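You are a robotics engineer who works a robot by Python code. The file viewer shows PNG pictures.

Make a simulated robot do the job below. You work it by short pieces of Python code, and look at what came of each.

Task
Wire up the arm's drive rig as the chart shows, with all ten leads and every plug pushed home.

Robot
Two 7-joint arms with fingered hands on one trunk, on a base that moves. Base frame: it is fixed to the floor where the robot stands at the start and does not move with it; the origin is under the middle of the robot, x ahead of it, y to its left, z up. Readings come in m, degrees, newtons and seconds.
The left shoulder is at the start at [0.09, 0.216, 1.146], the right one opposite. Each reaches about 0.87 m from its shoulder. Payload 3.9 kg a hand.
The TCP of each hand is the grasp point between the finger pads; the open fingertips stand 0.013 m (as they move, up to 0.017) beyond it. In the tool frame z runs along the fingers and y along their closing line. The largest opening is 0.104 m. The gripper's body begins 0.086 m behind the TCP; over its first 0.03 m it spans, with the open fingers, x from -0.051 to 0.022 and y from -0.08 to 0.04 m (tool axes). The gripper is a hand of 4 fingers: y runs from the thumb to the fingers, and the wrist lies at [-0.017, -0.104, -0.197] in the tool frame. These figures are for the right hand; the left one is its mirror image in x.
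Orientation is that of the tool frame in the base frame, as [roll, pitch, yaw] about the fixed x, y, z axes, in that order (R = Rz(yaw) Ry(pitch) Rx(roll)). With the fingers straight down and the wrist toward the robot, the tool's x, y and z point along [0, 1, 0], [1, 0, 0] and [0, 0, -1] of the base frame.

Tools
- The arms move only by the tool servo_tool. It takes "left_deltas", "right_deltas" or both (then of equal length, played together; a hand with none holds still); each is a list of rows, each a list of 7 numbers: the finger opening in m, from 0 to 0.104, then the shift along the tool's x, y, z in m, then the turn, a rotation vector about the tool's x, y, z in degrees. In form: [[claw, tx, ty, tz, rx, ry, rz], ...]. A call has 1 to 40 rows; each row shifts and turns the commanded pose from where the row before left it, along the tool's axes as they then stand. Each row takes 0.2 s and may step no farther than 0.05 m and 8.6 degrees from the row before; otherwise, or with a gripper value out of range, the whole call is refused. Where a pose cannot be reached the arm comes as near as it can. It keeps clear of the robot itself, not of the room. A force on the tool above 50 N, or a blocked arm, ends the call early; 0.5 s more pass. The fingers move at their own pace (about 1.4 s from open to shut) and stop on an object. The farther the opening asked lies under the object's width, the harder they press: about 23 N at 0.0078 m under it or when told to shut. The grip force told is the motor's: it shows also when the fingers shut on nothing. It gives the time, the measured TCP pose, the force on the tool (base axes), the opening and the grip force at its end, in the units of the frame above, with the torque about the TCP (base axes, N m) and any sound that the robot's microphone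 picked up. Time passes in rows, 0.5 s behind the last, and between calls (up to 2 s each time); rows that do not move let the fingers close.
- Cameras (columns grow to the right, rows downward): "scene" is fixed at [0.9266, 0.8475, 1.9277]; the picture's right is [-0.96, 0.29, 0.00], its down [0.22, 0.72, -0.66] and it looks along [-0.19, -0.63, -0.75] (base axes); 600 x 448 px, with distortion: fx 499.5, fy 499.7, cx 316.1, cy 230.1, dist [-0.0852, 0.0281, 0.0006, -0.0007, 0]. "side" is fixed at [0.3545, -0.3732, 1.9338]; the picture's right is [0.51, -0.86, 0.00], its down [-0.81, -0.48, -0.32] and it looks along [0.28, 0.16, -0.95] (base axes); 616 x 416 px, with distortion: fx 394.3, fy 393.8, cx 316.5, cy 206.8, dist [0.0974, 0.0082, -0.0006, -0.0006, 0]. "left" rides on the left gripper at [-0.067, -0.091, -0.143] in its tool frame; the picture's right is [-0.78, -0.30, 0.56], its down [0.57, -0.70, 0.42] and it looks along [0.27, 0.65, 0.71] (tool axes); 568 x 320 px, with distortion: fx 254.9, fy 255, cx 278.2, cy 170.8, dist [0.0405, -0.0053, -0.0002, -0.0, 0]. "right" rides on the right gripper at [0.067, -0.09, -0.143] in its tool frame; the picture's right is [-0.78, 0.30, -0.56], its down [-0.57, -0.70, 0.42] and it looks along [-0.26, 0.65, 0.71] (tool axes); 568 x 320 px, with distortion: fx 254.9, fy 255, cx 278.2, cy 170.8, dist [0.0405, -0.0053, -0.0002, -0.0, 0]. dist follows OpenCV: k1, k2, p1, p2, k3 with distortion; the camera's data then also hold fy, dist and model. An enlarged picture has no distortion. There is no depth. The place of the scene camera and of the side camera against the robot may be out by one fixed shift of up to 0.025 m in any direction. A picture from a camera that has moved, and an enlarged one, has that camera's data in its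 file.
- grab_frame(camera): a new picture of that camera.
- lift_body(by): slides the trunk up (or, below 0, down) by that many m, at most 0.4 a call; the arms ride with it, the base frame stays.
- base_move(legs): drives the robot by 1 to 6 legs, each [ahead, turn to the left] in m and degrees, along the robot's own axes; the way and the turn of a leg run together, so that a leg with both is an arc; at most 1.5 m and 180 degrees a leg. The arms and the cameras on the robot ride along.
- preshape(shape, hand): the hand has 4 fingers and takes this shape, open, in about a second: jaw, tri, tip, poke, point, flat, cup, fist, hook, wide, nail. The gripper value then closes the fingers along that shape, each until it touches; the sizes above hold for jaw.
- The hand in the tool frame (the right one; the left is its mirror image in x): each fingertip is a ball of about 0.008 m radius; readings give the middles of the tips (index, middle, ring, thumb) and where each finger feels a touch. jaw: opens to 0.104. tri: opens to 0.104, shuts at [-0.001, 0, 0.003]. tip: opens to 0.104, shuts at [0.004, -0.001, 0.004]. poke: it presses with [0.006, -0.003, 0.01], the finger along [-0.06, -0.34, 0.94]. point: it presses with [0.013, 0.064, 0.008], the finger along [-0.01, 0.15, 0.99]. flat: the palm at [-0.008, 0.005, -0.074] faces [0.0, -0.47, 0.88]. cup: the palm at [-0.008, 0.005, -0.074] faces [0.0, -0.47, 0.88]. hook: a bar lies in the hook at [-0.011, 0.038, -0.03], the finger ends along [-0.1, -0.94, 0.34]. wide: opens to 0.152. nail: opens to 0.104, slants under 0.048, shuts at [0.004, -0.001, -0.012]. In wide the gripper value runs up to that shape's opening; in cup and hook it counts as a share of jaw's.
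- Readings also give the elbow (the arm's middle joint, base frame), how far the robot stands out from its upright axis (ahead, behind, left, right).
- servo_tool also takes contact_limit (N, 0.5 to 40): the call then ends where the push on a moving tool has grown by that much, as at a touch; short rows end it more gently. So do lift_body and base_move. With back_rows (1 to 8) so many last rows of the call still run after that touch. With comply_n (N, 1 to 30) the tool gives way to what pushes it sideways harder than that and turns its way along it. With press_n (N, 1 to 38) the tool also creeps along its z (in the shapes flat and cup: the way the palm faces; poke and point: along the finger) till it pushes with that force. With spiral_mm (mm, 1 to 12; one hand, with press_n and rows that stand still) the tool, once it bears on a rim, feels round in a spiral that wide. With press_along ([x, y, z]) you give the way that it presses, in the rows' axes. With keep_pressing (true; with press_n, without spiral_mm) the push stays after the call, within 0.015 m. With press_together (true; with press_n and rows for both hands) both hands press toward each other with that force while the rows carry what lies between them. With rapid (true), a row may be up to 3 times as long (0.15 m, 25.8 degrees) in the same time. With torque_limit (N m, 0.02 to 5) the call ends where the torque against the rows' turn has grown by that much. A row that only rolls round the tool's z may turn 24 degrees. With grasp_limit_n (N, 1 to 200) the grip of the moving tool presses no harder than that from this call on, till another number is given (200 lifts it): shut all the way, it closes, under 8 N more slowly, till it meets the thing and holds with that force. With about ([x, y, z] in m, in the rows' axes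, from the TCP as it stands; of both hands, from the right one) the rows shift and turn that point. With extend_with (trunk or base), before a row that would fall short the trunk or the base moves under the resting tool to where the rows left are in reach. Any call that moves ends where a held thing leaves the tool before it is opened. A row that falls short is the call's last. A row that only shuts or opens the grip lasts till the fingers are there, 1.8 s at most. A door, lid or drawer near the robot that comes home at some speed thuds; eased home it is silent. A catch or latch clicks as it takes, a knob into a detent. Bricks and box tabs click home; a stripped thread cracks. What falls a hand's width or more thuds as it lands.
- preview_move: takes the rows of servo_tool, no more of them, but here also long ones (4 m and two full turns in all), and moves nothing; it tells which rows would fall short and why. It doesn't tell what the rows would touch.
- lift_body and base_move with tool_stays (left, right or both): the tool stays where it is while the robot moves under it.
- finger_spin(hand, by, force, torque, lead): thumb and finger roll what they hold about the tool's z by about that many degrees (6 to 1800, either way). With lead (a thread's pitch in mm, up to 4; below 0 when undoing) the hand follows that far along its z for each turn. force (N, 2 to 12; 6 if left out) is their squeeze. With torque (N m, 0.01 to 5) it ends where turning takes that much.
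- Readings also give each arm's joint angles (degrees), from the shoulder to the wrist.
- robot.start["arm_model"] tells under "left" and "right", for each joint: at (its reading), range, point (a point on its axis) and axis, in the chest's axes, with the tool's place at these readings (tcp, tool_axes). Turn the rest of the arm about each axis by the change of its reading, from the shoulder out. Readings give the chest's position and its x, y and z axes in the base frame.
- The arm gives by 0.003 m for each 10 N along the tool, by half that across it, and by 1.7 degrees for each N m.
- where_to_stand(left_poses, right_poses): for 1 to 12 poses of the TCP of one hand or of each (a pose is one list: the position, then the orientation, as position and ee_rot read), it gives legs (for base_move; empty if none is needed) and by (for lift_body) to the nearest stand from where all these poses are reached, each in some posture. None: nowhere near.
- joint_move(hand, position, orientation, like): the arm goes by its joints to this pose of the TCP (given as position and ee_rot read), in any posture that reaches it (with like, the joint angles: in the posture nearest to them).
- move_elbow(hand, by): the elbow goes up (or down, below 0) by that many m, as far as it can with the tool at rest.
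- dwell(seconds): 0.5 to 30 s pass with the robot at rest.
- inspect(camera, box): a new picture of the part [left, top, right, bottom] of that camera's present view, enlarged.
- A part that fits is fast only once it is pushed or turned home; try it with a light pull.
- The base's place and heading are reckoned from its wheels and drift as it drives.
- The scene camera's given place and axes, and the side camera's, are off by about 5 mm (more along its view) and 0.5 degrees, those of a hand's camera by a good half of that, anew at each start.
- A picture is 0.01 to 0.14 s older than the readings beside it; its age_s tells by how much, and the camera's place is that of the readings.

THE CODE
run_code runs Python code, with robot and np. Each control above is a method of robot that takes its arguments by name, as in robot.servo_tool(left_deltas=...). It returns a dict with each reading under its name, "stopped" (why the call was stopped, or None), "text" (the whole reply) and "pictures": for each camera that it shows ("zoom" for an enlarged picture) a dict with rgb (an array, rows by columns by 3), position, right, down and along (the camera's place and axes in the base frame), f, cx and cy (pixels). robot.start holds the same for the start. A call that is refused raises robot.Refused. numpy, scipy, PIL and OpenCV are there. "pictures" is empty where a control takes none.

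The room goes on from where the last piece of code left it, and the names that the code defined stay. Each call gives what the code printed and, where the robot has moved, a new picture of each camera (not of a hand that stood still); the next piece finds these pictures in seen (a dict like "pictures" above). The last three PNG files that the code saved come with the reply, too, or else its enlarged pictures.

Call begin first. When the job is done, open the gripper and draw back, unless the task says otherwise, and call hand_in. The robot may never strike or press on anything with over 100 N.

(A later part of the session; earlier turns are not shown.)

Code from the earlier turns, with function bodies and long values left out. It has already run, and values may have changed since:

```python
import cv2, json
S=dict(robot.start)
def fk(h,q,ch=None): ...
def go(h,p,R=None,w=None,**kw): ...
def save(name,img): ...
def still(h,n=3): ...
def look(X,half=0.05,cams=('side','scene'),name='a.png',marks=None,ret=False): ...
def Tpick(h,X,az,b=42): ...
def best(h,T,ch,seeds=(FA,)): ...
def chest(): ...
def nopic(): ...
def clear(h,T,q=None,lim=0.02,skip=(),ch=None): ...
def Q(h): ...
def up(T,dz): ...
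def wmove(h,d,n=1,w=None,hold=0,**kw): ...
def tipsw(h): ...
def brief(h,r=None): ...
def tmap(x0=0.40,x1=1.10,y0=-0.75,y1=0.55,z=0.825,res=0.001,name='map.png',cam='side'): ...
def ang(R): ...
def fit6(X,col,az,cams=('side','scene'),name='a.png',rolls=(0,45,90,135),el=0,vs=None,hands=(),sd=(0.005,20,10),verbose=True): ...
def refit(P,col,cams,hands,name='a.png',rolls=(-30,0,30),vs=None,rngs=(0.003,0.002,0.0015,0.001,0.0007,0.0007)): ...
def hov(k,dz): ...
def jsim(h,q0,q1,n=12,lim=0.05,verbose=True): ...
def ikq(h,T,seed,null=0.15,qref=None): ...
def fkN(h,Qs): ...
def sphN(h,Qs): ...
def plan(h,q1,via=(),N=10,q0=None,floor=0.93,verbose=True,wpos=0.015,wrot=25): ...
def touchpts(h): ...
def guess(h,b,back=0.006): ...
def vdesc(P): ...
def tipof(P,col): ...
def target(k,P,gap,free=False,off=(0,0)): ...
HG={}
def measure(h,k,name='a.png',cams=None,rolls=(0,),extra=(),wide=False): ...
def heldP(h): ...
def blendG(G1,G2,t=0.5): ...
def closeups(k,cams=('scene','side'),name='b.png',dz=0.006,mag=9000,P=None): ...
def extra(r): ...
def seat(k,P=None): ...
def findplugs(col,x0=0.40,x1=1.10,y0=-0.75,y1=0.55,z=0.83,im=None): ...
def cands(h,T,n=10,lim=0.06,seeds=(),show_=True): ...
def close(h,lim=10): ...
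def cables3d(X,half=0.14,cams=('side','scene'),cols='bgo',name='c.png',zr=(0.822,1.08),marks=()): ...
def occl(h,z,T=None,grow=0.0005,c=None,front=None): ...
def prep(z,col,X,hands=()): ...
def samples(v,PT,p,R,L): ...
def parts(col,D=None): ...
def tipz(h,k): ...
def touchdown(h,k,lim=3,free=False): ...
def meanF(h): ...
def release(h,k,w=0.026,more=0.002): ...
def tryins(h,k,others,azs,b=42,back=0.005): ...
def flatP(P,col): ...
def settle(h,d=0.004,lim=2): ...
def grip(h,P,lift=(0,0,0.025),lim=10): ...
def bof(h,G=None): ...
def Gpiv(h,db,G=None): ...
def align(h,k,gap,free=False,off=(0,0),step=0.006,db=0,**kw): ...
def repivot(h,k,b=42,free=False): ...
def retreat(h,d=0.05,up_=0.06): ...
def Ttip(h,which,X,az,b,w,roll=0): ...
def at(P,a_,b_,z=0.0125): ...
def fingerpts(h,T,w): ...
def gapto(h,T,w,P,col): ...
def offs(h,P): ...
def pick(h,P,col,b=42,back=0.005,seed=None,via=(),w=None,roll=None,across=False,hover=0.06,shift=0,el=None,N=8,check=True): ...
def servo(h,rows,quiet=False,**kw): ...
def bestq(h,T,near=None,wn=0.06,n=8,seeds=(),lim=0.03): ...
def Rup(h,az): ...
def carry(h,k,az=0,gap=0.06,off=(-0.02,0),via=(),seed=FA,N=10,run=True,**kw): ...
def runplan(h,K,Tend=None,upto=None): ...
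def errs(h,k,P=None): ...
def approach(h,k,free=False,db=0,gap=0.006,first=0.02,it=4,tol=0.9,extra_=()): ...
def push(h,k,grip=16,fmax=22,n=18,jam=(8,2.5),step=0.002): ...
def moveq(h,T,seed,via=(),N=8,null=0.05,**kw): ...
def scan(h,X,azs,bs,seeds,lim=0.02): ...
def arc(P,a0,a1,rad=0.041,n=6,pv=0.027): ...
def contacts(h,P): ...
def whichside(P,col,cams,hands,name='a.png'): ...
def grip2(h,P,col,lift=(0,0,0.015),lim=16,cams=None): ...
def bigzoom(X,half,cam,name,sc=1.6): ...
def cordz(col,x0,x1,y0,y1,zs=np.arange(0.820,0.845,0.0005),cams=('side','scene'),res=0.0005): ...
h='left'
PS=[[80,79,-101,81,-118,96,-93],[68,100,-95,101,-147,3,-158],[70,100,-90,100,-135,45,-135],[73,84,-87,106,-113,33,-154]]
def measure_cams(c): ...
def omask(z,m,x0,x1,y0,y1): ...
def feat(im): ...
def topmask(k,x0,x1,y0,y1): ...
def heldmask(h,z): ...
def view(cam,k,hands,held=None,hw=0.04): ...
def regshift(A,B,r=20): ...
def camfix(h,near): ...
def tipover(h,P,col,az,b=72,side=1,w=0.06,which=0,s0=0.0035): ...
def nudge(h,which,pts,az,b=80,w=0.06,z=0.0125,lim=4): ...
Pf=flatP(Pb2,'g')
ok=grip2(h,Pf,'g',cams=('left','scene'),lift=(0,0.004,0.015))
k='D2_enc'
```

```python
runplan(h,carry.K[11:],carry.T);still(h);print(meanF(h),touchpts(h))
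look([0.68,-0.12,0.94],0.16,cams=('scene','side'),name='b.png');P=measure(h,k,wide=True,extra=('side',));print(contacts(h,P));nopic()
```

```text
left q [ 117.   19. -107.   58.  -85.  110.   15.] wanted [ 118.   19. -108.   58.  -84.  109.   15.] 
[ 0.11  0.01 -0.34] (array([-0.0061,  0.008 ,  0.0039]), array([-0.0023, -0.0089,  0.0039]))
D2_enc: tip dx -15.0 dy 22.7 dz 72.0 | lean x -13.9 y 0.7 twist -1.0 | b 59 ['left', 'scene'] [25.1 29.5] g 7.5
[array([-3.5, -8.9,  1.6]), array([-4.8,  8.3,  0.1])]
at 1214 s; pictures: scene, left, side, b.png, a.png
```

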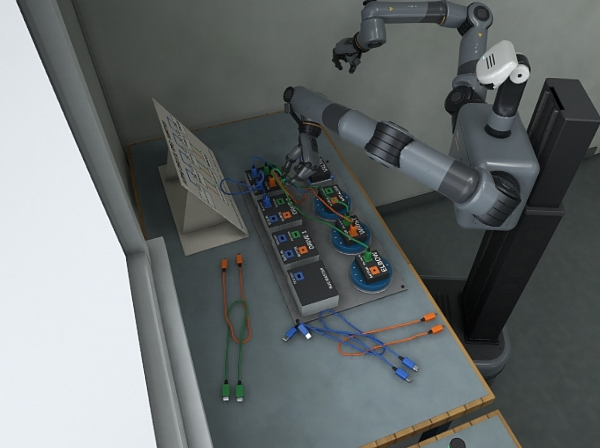

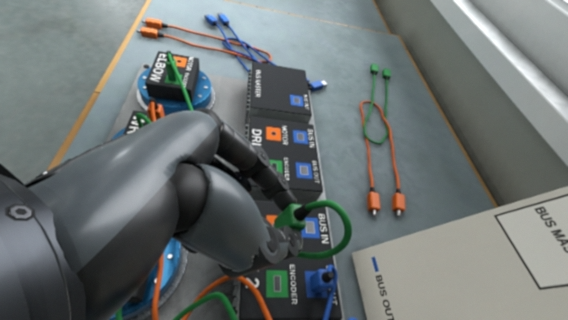

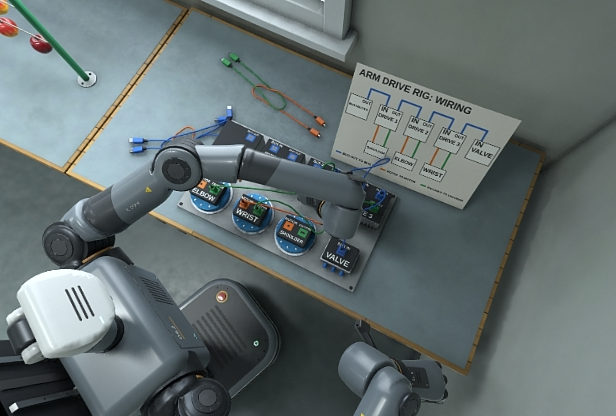

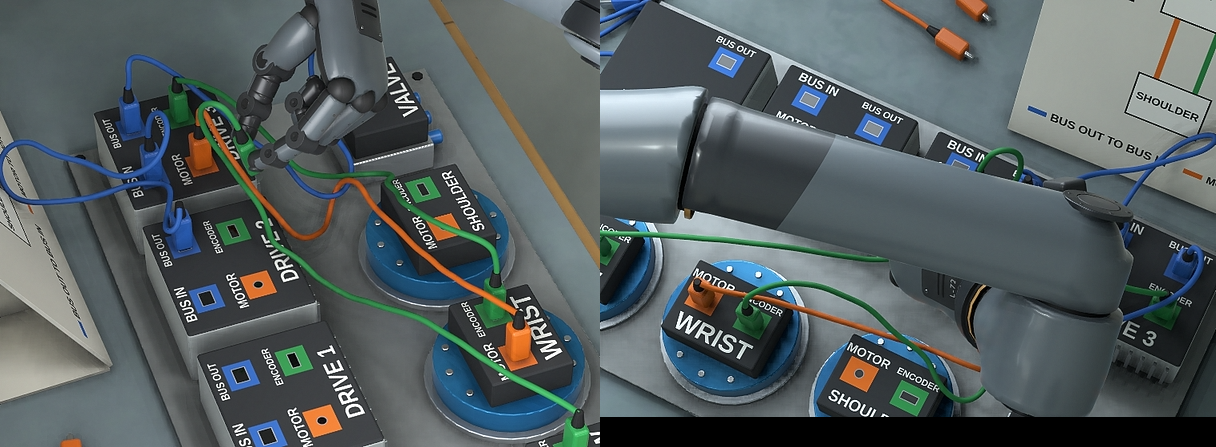

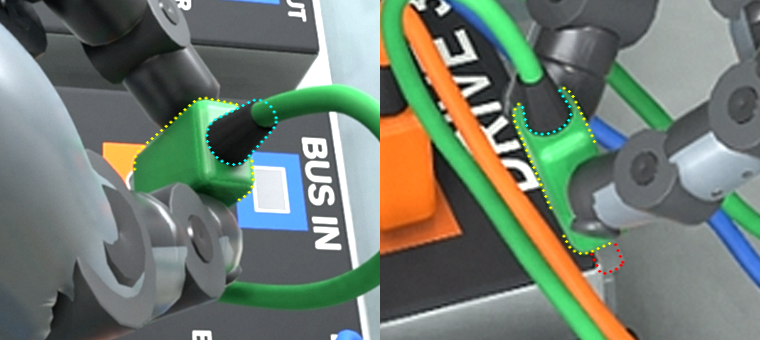

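```python
r=align(h,k,0.072,off=(-0.015,-0.012),step=0.006,db=10,contact_limit=3.5)
r=align(h,k,0.035,off=(-0.012,-0.010),step=0.005,db=10,contact_limit=3.5);brief(h,r)
look([0.71,-0.17,0.92],0.07,cams=('scene','left'),name='b.png');P=measure(h,k,wide=True);nopic()
```

```text
left p=[0.7034, -0.1969, 0.9433] F=[-0.3, 0.0, 0.1] w=0.014 g=6.9 q=[116, 10, -113, 49, -83, 105, 18] | left_touch: [[-0.0061, 0.0079, 0.0035], -, -, [-0.0021, -0.0096, 0.0032]]
D2_enc: tip dx -12.0 dy -10.6 dz 35.1 | lean x -9.7 y -1.2 twist 2.8 | b 59 ['left', 'scene'] [26.6 21.9] g 6.9
at 1217 s; pictures: scene, left, side, b.png, a.png
```

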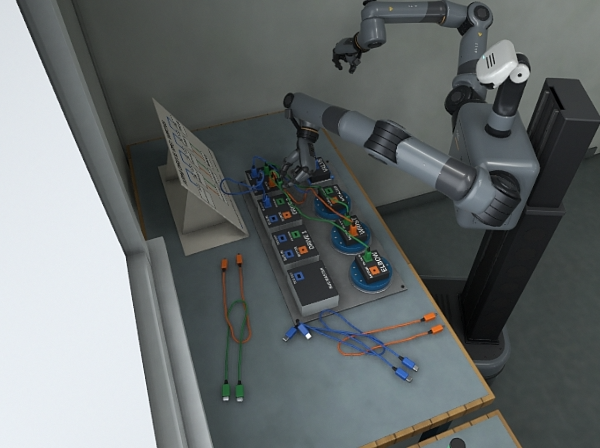

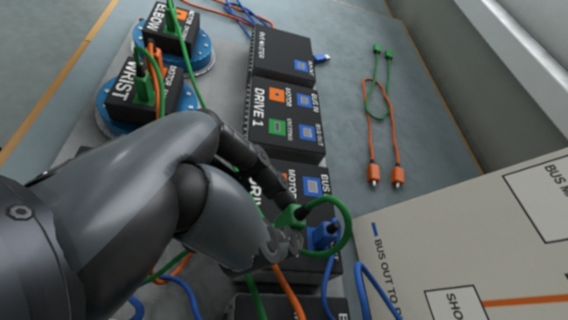

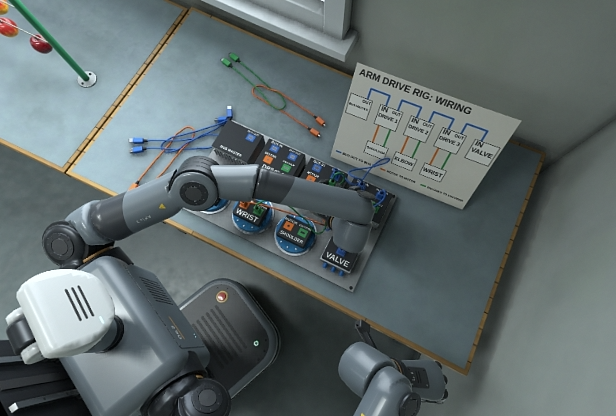

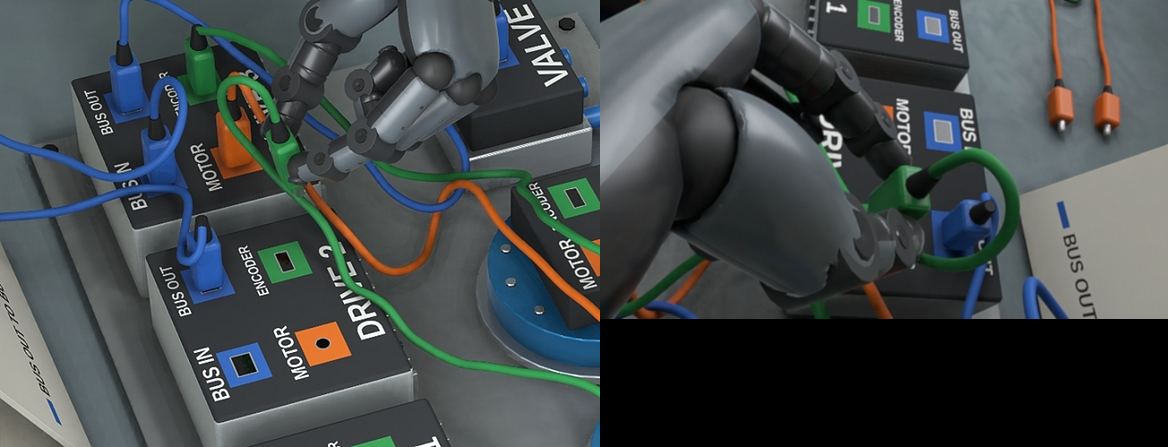

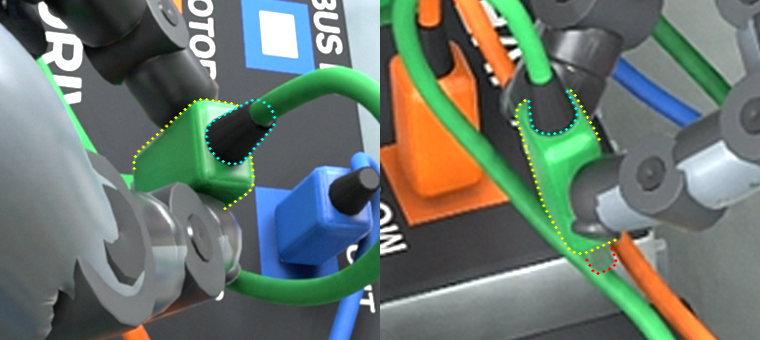

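```python
r=align(h,k,0.014,off=(0,0),step=0.003,db=8,contact_limit=3.5);brief(h,r)
look([0.71,-0.18,0.90],0.04,cams=('scene','left','side'),name='b.png');P=measure(h,k);nopic()
```

```text
left p=[0.7137, -0.1855, 0.9208] F=[0.4, -0.8, -0.6] w=0.0139 g=7.9 q=[115, 12, -114, 55, -85, 100, 20] | left_touch: [[-0.0063, 0.008, 0.0041], -, -, [-0.0017, -0.009, 0.0027]]
D2_enc: tip dx -0.3 dy 0.8 dz 13.5 | lean x -9.2 y 1.3 twist -4.7 | b 60 ['left', 'scene'] [26.2 30.2] g 7.9
at 1220 s; pictures: scene, left, side, b.png, a.png
```

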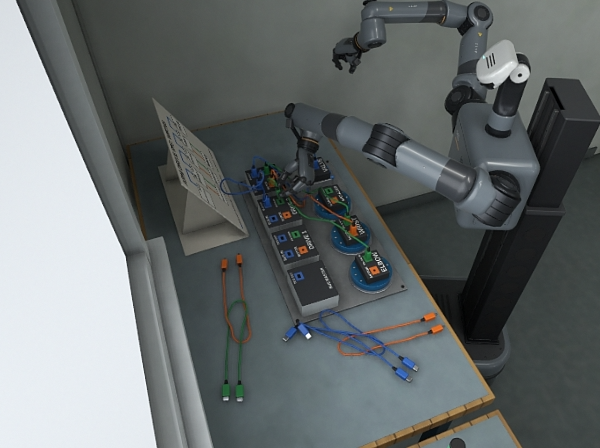

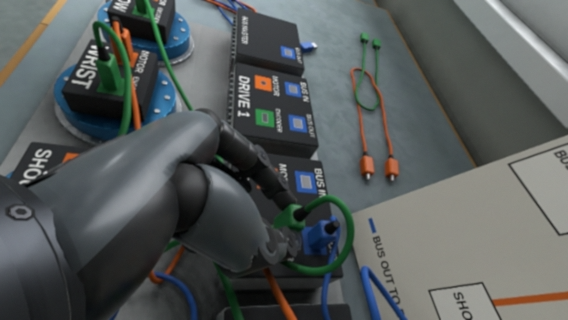

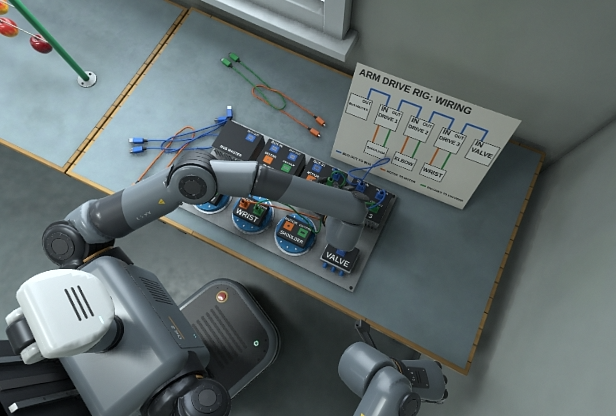

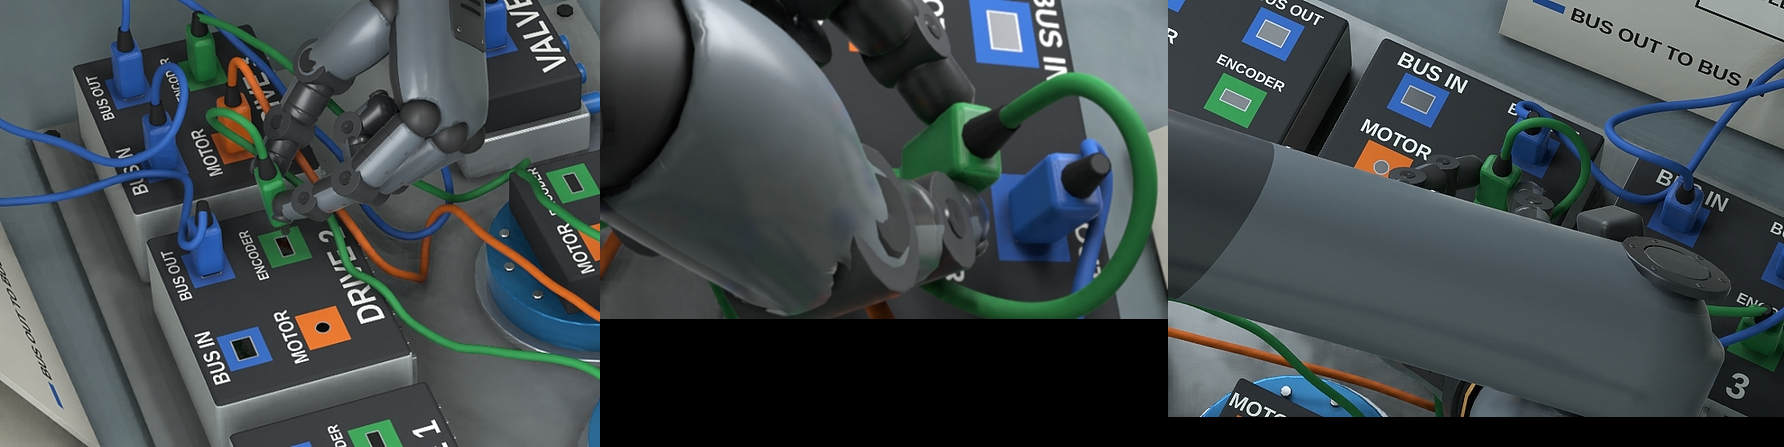

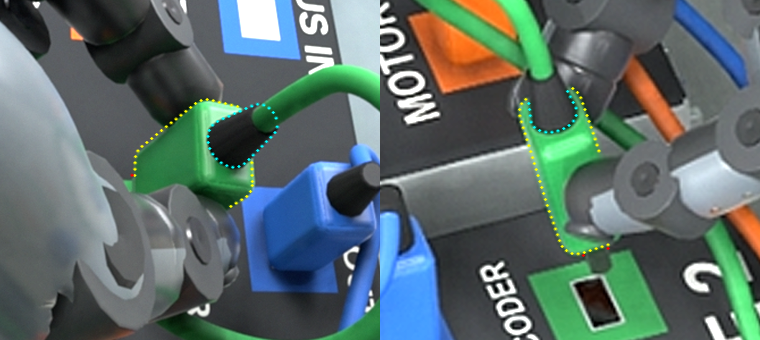

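```python
ok=approach(h,k,db=6,first=0,gap=0.005,tol=0.8)
print(ok,camfix.d)
if ok:touchdown(h,k);P=measure(h,k)
closeups(k,cams=('scene','left'));nopic()
```

```text
D2_enc: tip dx -0.7 dy 0.5 dz 5.0 | lean x -6.0 y 0.2 twist -0.2 | b 60 ['left', 'scene'] [25.4 24.5] g 6.9
D2_enc: tip dx 0.7 dy 0.8 dz 4.8 | lean x -6.1 y 0.1 twist -1.3 | b 60 ['left', 'scene'] [25.1 24.5] g 6.7
D2_enc: tip dx -0.3 dy -0.4 dz 4.7 | lean x -6.2 y -0.0 twist -1.3 | b 60 ['left', 'scene'] [25.2 24.4] g 7.6
True [(18, [0.5, -1.0]), (32, [0.4, -0.8]), (19, [0.6, -1.1]), (35, [0.5, -0.9]), (96, [0.3, -0.8]), (27, [1.8, -1.5])]
touch: tip z -1.5 [1.3, -0.6, 0.6] stopped 
D2_enc: tip dx 0.6 dy 0.3 dz -1.7 | lean x -3.5 y 2.8 twist -2.4 | b 57 ['left', 'scene'] [24.9 22.3] g 12.6
at 1225 s; pictures: scene, left, side, a.png, b.png
```

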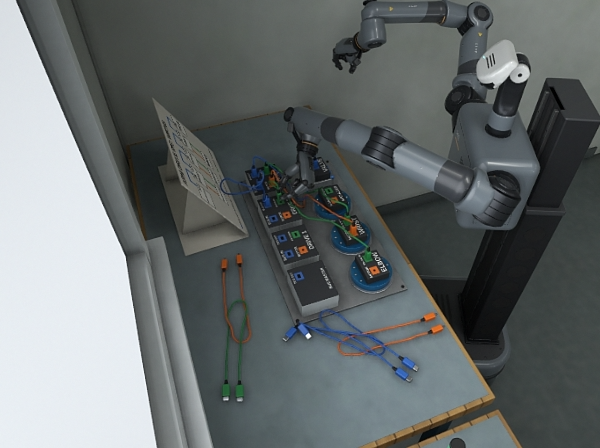

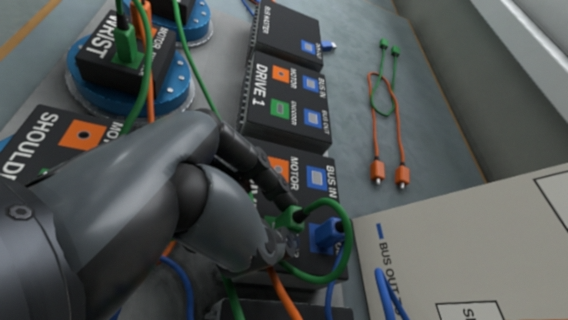

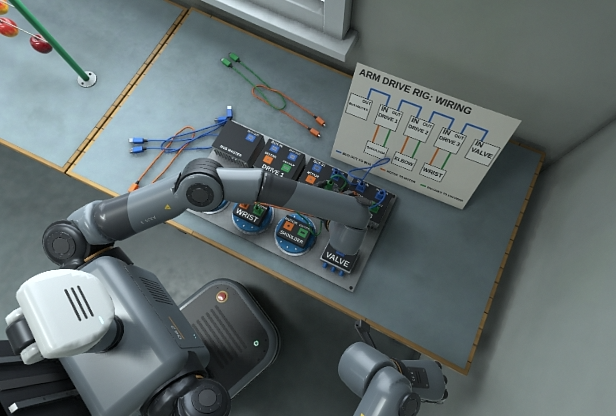

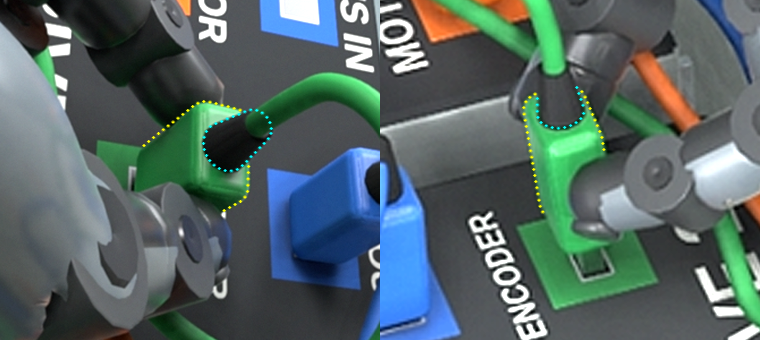

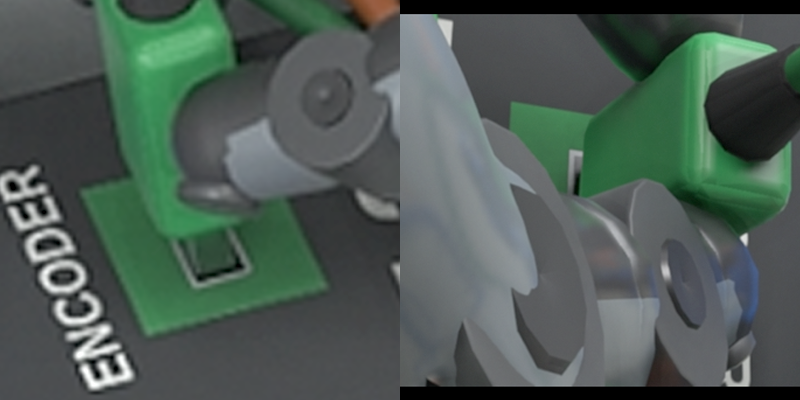

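```python
wmove(h,[-0.0012,0,-0.0005],n=1,hold=1)
ok=push(h,k,jam=(7,2.0))
if ok:
    release(h,k,w=0.025,more=0.001);r=retreat(h,0.035,0.09);brief(h,r)
else:P=measure(h,k)
closeups(k,cams=('scene','left'));nopic()
```

```text
left p=[0.7108, -0.1838, 0.8985] F=[-0.2, -0.6, 9.5] w=0.0097 g=16.6 q=[112, 8, -115, 50, -85, 101, 26] | left_touch: [[-0.0059, 0.007, 0.0049], -, -, [0.0004, -0.0094, 0.0031]] | heard: snap
push 2.4mm/4.8N 4.0mm/7.0N 5.8mm/8.8N 5.6mm/10.6N 10.0mm/9.3N heard: snap F [-0.57 -0.98  9.32] g 16.6 
home F [-0.95 -0.61  9.33] depth 10.7 
left p=[0.6823, -0.1883, 1.0107] F=[-0.4, 0.0, 0.1] w=0.0265 g=0.0 q=[125, 14, -114, 56, -78, 108, 22]
at 1242 s; pictures: scene, left, side, b.png
```

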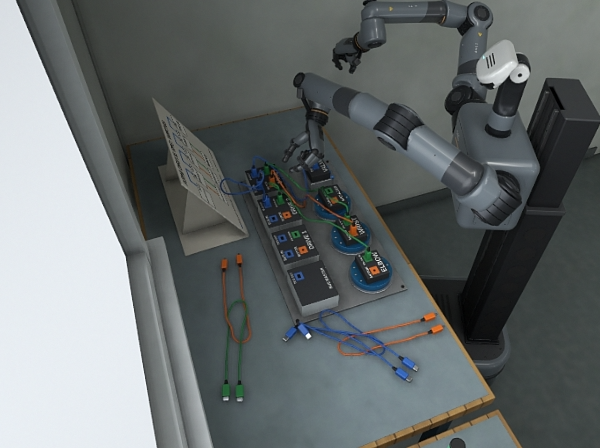

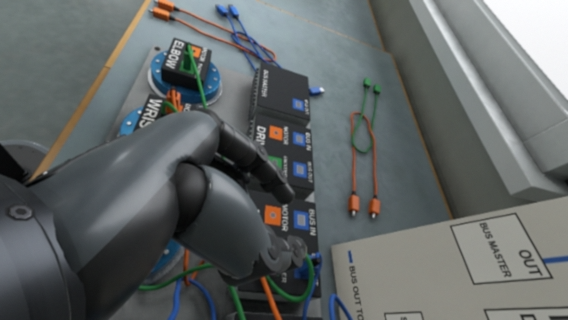

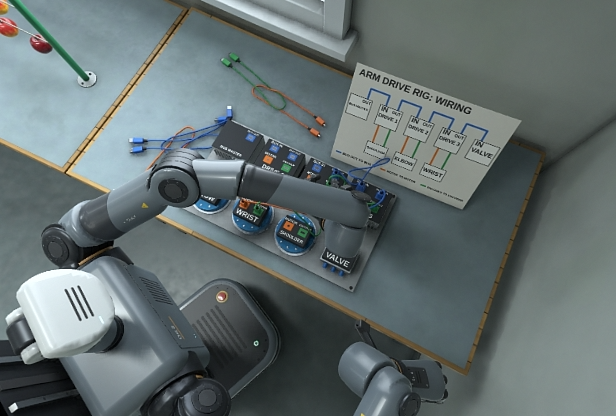

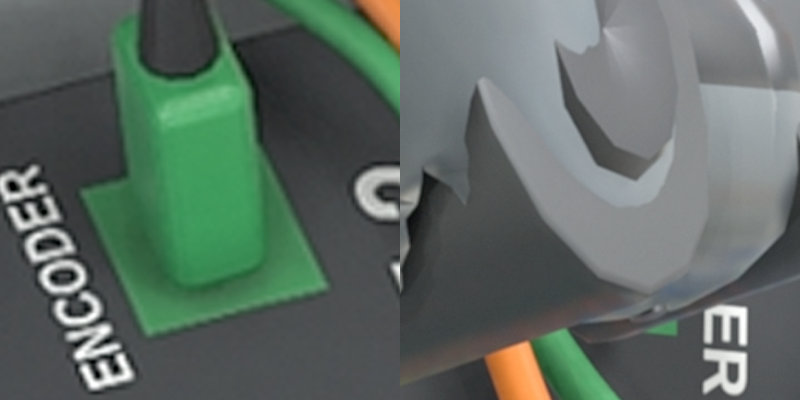

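```python
Tp=Tpick(h,[0.76,0.36,1.05],100,50)
moveq(h,Tp,[60,125,-60,115,-125,70,-120],via=[(0.68,-0.02,1.06),(0.70,0.2,1.08)],N=11)
tmap(0.38,0.95,-0.35,0.50,res=0.0007,name='map.png')
ims=[cv2.resize(bigzoom([0.68,0.28,0.825],0.085,c,None),(840,600)) for c in('side','scene')];save('a.png',np.hstack(ims));nopic()
```

```text
plan cost 6.6 dev mm 4 zdev 5 margin 8 step 19.0 other 0.112 {}
left q [  73.  104.  -57.  101. -132.   99. -144.] wanted [  70.  104.  -53.  101. -132.  100. -144.]
at 1254 s; pictures: scene, left, side, map.png, a.png
```

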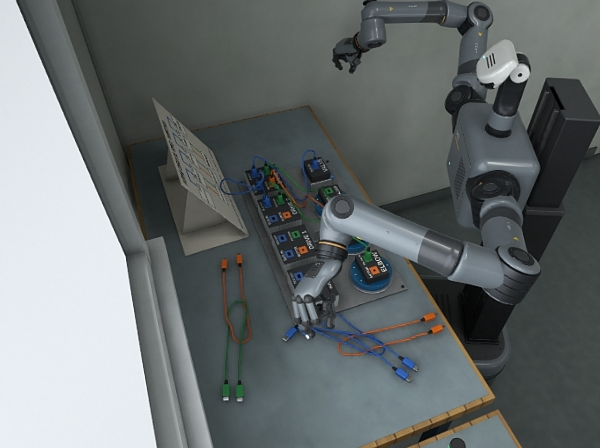

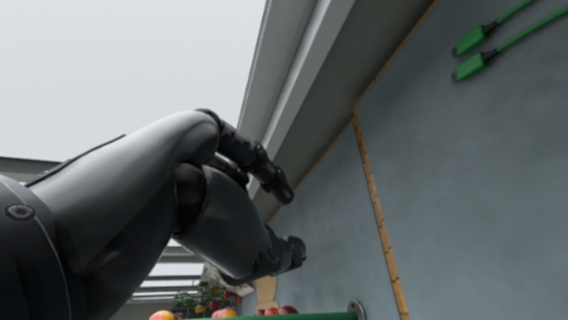

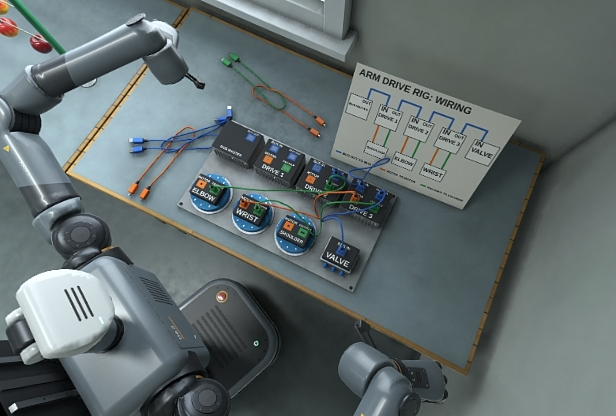

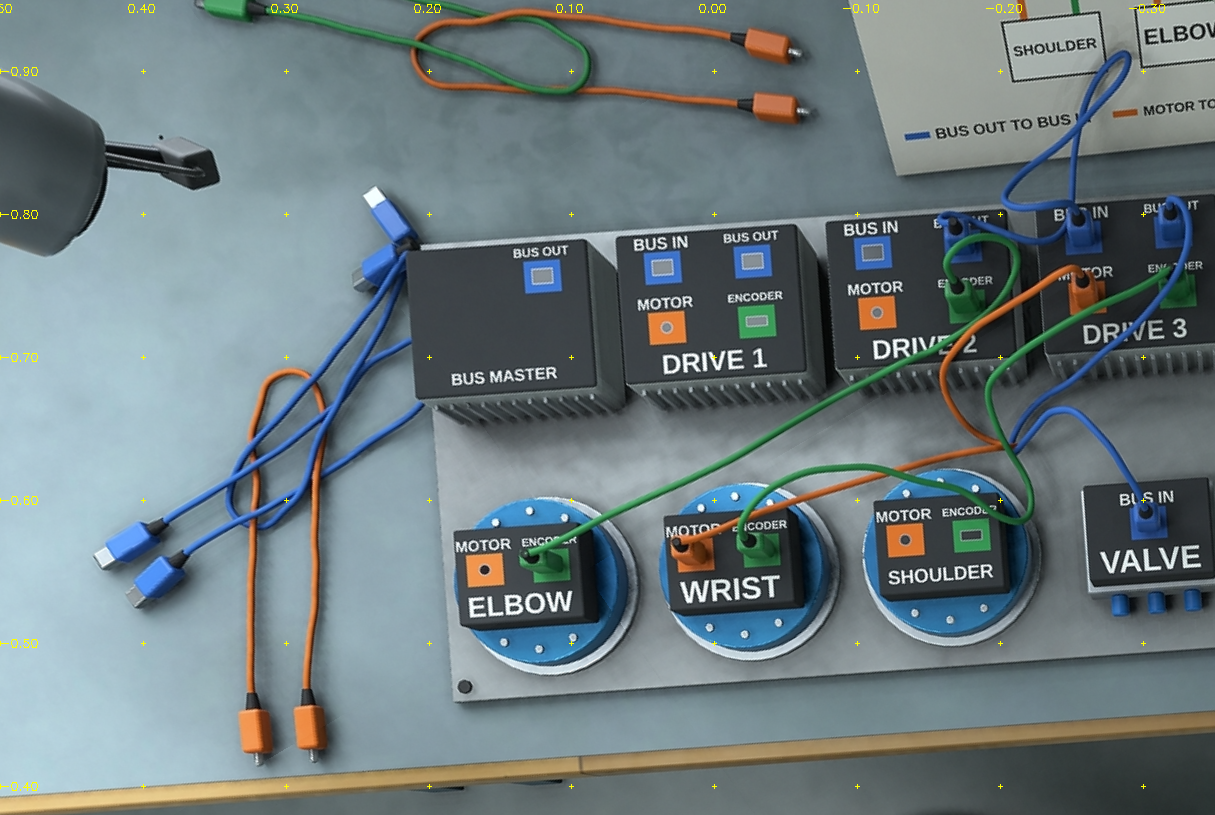

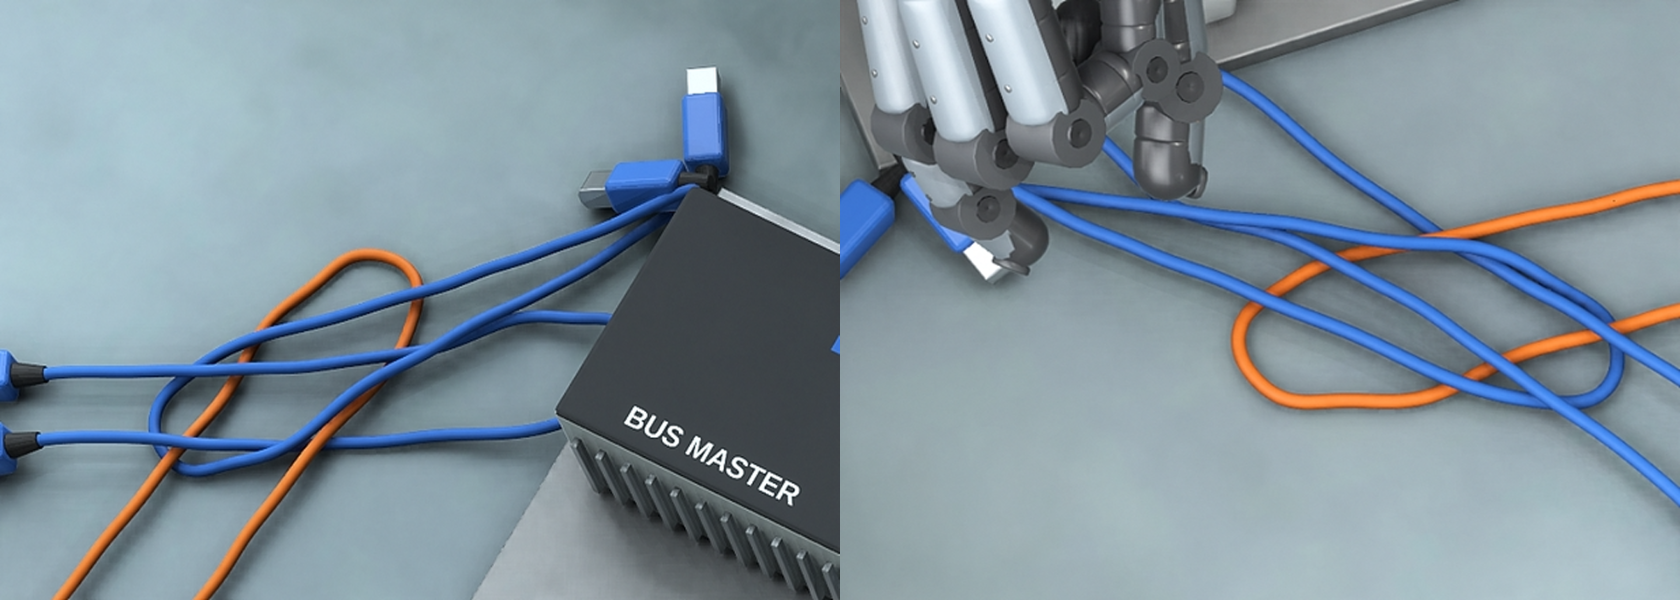

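```python
moveq(h,Tpick(h,[0.62,0.40,1.03],125,60),[60,120,-60,120,-125,90,-100],N=4)
def heights(col,pts,box):
    zz,ok_,M_,g_=cordz(col,*box);I,J=np.nonzero(ok_)
    for x,y in pts:
        d=np.hypot(g_[0]-I*g_[2]-x,g_[1]-J*g_[2]-y);m=d<d.min()+0.002
        print((x,y),(g_[0]-I[m].mean()*g_[2]).round(4),(g_[1]-J[m].mean()*g_[2]).round(4),np.median(zz[I[m],J[m]]).round(4))
heights('b',[(0.63,0.26),(0.64,0.243),(0.65,0.228),(0.66,0.212),(0.67,0.2),(0.705,0.225),(0.695,0.24),(0.60,0.29),(0.62,0.28),(0.65,0.27),(0.67,0.258)],(0.58,0.74,0.17,0.33))
ims=[cv2.resize(bigzoom([0.68,0.26,0.825],0.06,c,None),(840,600)) for c in('left','scene')];save('a.png',np.hstack(ims));nopic()
```

```text
plan cost 0.8 dev mm 1 zdev 3 margin 15 step 9.0 other 0.48 {}
left q [  42.  133.  -37.  113. -104.   98. -117.] wanted [  42.  132.  -38.  113. -105.   99. -117.] 
(0.63, 0.26) 0.6297 0.2598 0.823
(0.64, 0.243) 0.64 0.243 0.824
(0.65, 0.228) 0.6498 0.2279 0.826
(0.66, 0.212) 0.6596 0.2118 0.8285
(0.67, 0.2) 0.6659 0.2028 0.8295
(0.705, 0.225) 0.7048 0.2249 0.828
(0.695, 0.24) 0.6951 0.24 0.8265
(0.6, 0.29) 0.601 0.2911 0.8255
(0.62, 0.28) 0.6201 0.2802 0.8295
(0.65, 0.27) 0.65 0.27 0.8315
(0.67, 0.258) 0.67 0.258 0.8297
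Traceback (most recent call last):
  File "code221", line 8, in <module>
    ims=[cv2.resize(bigzoom([0.68,0.26,0.825],0.06,c,None),(840,600)) for c in('left','scene')];save('a.png',np.hstack(ims));nopic()
                    ~~~~~~~^^^^^^^^^^^^^^^^^^^^^^^^^^^^^^^
  File "code166", line 2, in bigzoom
    z=zoomat(cam,grab(cam),X,half);im=cv2.resize(z['rgb'],None,fx=sc,fy=sc,interpolation=cv2.INTER_CUBIC);return im
                                                 ~^^^^^^^
TypeError: 'NoneType' object is not subscriptable
at 1258 s; pictures: scene, left, side, 3365_zoom.png, 3367_zoom.png
```

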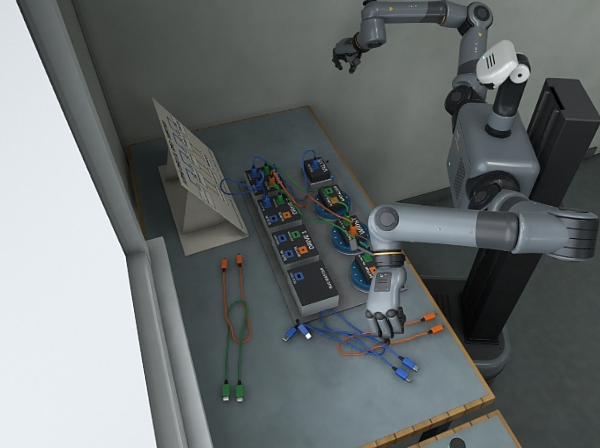

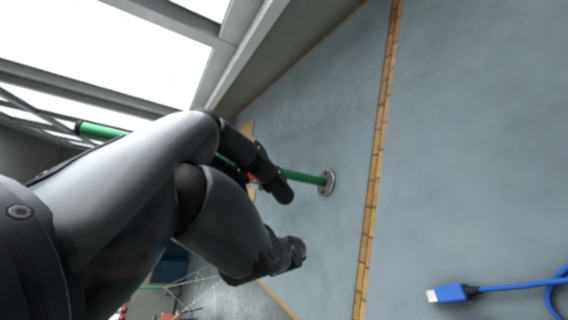

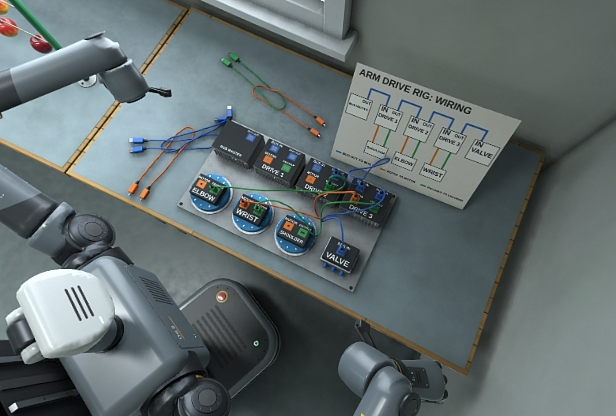

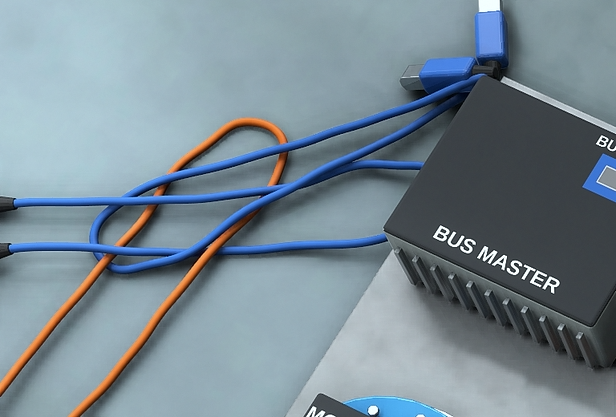

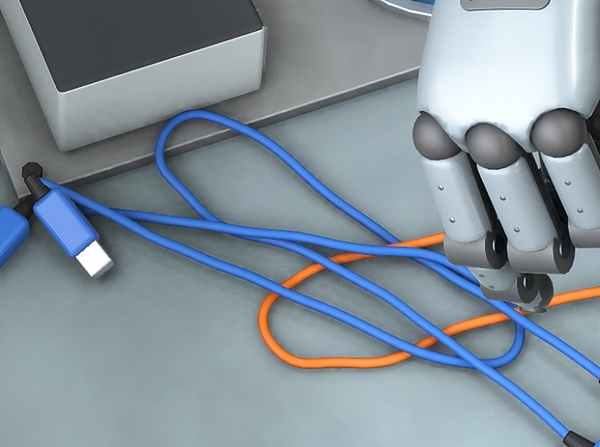

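```python
XC=np.array([0.658,0.2145,0.8305])
for b in(65,75,85):
    T=Tpick(h,XC,122,b);m,q=best(h,T,chest(),PS+[Q(h)]);print(b,round(m),None if q is None else (q.round(),clear(h,T,q,0.02)))
```

```text
65 11 (array([  90.,   85.,  -99.,  112., -117.,  104.,  -78.]), [('plate', 'ttip', 5), ('drives', 'tMCP', -6)])
75 16 (array([  80.,   93.,  -87.,  118., -119.,   99.,  -75.]), [('plate', 'ttip', 5), ('drives', 'tMCP', -2)])
85 21 (array([  48.,   99.,  -53.,  123., -120.,   94.,  -74.]), [('plate', 'ttip', 5), ('drives', 'tMCP', 3)])
at 1258 s; pictures: none, as the robot has not moved
```

```python
for az in(105,114,122):
    for b in(88,96,104):
        T=Tpick(h,XC,az,b);m,q=best(h,T,chest(),PS+[Q(h)]);print(az,b,round(m),None if q is None else (q.round().astype(int).tolist(),clear(h,T,q,0.025)))
```

```text
105 88 17 ([30, 110, -38, 127, -119, 74, -86], [('plate', 'ttip', 10), ('drives', 'tMCP', 14)])
105 96 16 ([28, 118, -40, 128, -115, 59, -82], [('plate', 'ttip', 10), ('drives', 'tIP', 19)])
105 104 15 ([31, 123, -48, 129, -113, 46, -79], [('plate', 'ttip', 10), ('drives', 'ttip', 19)])
114 88 18 ([36, 105, -42, 126, -120, 83, -79], [('plate', 'ttip', 7), ('drives', 'tMCP', 9)])
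114 96 16 ([28, 113, -38, 128, -116, 69, -74], [('plate', 'ttip', 7), ('drives', 'tIP', 15)])
114 104 14 ([29, 120, -43, 130, -115, 55, -69], [('plate', 'ttip', 8), ('drives', 'ttip', 16)])
122 88 20 ([43, 101, -48, 124, -120, 90, -73], [('plate', 'ttip', 5), ('drives', 'tMCP', 5)])
122 96 17 ([31, 108, -39, 127, -117, 78, -68], [('plate', 'ttip', 5), ('drives', 'tMCP', 11)])
122 104 15 ([27, 116, -39, 129, -116, 64, -62], [('plate', 'ttip', 5), ('drives', 'ttip', 14)])
at 1258 s; pictures: none, as the robot has not moved
```

```python
T=Tpick(h,XC,112,94)
servo(h,[[0.014,0,0,0,0,0,0]],quiet=True,grasp_limit_n=8)
moveq(h,up(T,0.06),[30,112,-39,128,-117,70,-76],N=5);still(h,1)
go(h,*up(T,0.016),step=0.006,quiet=True,contact_limit=3.5);still(h,1)
e=XC[:2]-tipsw(h)[:,:2].mean(0);print('err',e*1000,tipsw(h))
look(XC,0.035,cams=('left','scene'),name='a.png',marks=[XC-[0,0,0.0022],*(tipsw(h)-[0,0,0.016])]);nopic()
```

```text
plan cost 18.9 dev mm 5 zdev 2 margin 14 step 7.0 other 0.479 {'drives': ('ttip', 19)}
left q [  29.  120.  -31.  127. -105.   70.  -83.] wanted [  29.  121.  -31.  127. -105.   70.  -83.] 
err [-1.0107  2.0364] [[0.6734 0.2179 0.848 ]
 [0.6446 0.207  0.8476]]
at 1266 s; pictures: scene, left, side, a.png
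```

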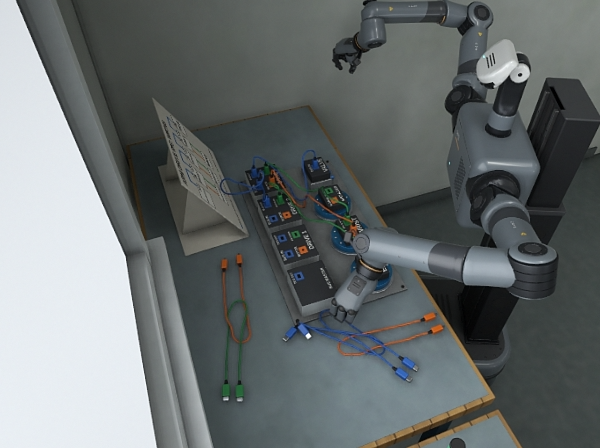

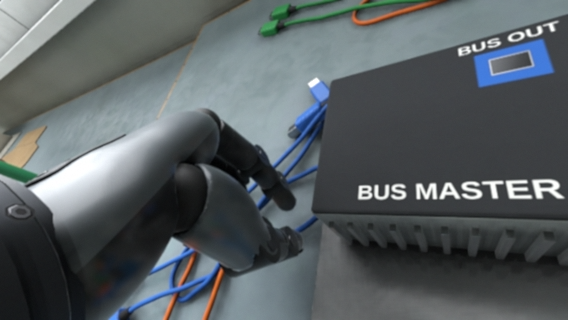

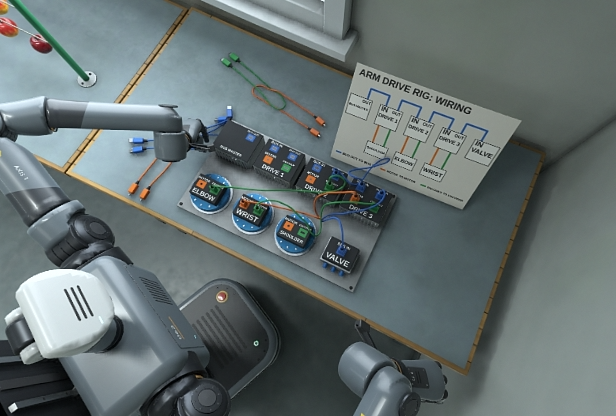

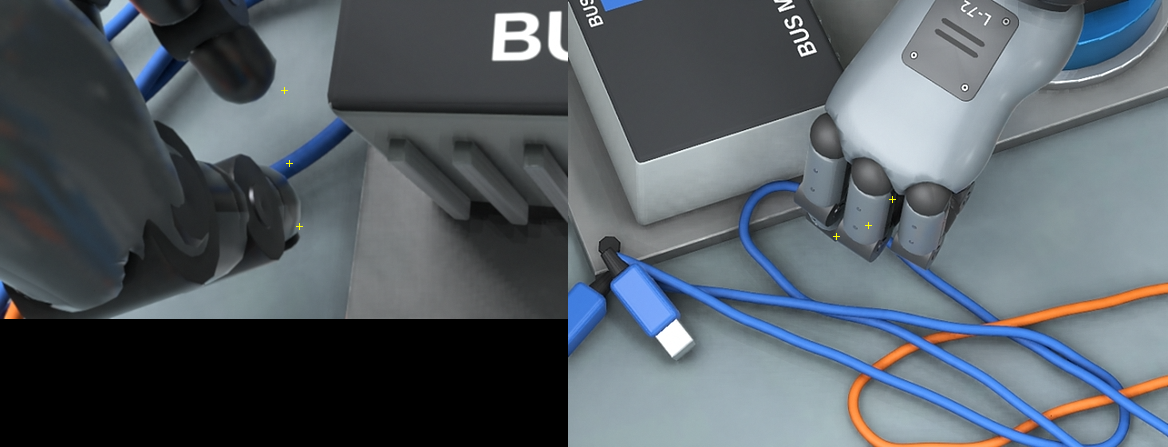

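```python
wmove(h,[-0.0008,0.0012,-0.010],n=4,contact_limit=3)
r=wmove(h,[0,0,-0.010],n=10,contact_limit=2.2);print(tipsw(h),r.get('stopped') is not None,S.get('left_touch'))
r=close(h,8)
r=wmove(h,[-0.004,0.012,0.03],n=8,contact_limit=3);brief(h,r)
look(XC+[0,0,0.02],0.06,cams=('left','scene'),name='a.png');nopic()
```

```text
[[0.6724 0.2198 0.8298]
 [0.6436 0.2089 0.8294]] True [[-0.0057, 0.0075, 0.0042], None, None, [0.0004, -0.0094, 0.0034]]
left p=[0.6553, 0.2208, 0.8331] F=[-1.3, 0.2, 0.9] w=0.0 g=7.9 q=[24, 112, -34, 127, -117, 70, -77] | left_touch: [-, -, -, [-0.004, -0.0111, 0.0144]]
left p=[0.6498, 0.2321, 0.8632] F=[0.2, 0.1, -0.3] w=0.0 g=7.7 q=[26, 121, -34, 128, -109, 65, -79]
at 1273 s; pictures: scene, left, side, a.png
```

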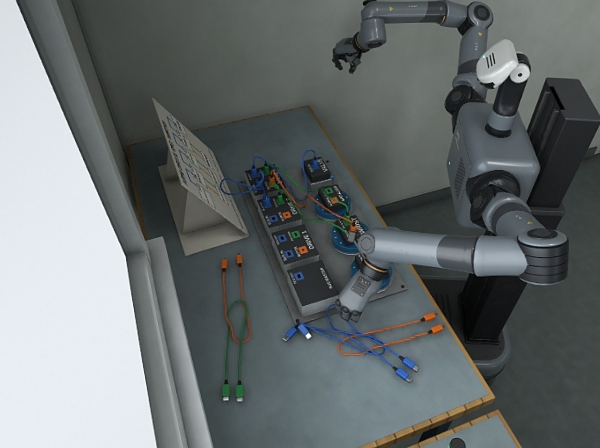

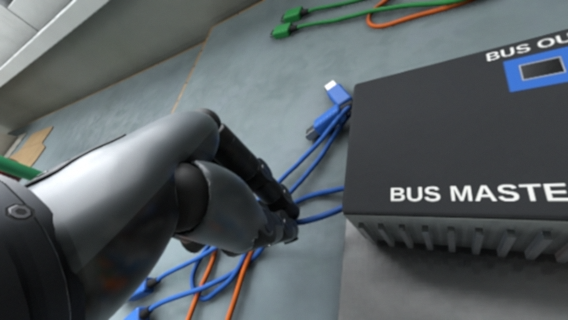

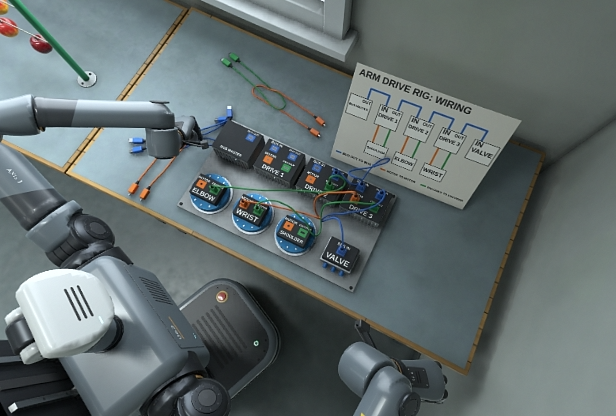

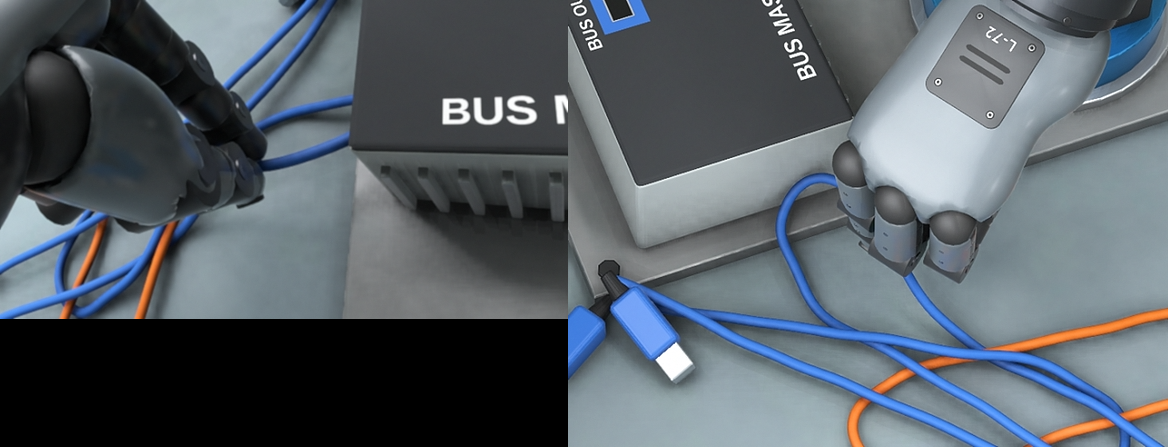

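```python
servo(h,[[0.024,0,0,0,0,0,0]],quiet=True);wmove(h,[0,0.02,0.06],n=5)
moveq(h,Tpick(h,[0.66,0.36,1.0],60,85),[40,130,-50,110,-100,40,-130],N=5)
PR=fit6([0.80,0.229,0.827],'b',30,name='a.png',rolls=(0,90),cams=('side','scene'),hands=(h,))
PL=fit6([0.762,0.232,0.832],'b',130,name='b.png',rolls=(0,45,90,135),cams=('side','scene'),hands=(h,))
look([0.78,0.22,0.83],0.035,cams=('scene','left'),name='c.png');nopic()
```

```text
Traceback (most recent call last):
  File "code226", line 2, in <module>
    moveq(h,Tpick(h,[0.66,0.36,1.0],60,85),[40,130,-50,110,-100,40,-130],N=5)
    ~~~~~^^^^^^^^^^^^^^^^^^^^^^^^^^^^^^^^^^^^^^^^^^^^^^^^^^^^^^^^^^^^^^^^^^^^
  File "code124", line 3, in moveq
    if e>0.002:raise RuntimeError('IK err %.4f'%e)
               ^^^^^^^^^^^^^^^^^^^^^^^^^^^^^^^^^^^
RuntimeError: IK err 0.1069
at 1275 s; pictures: scene, left, side
```

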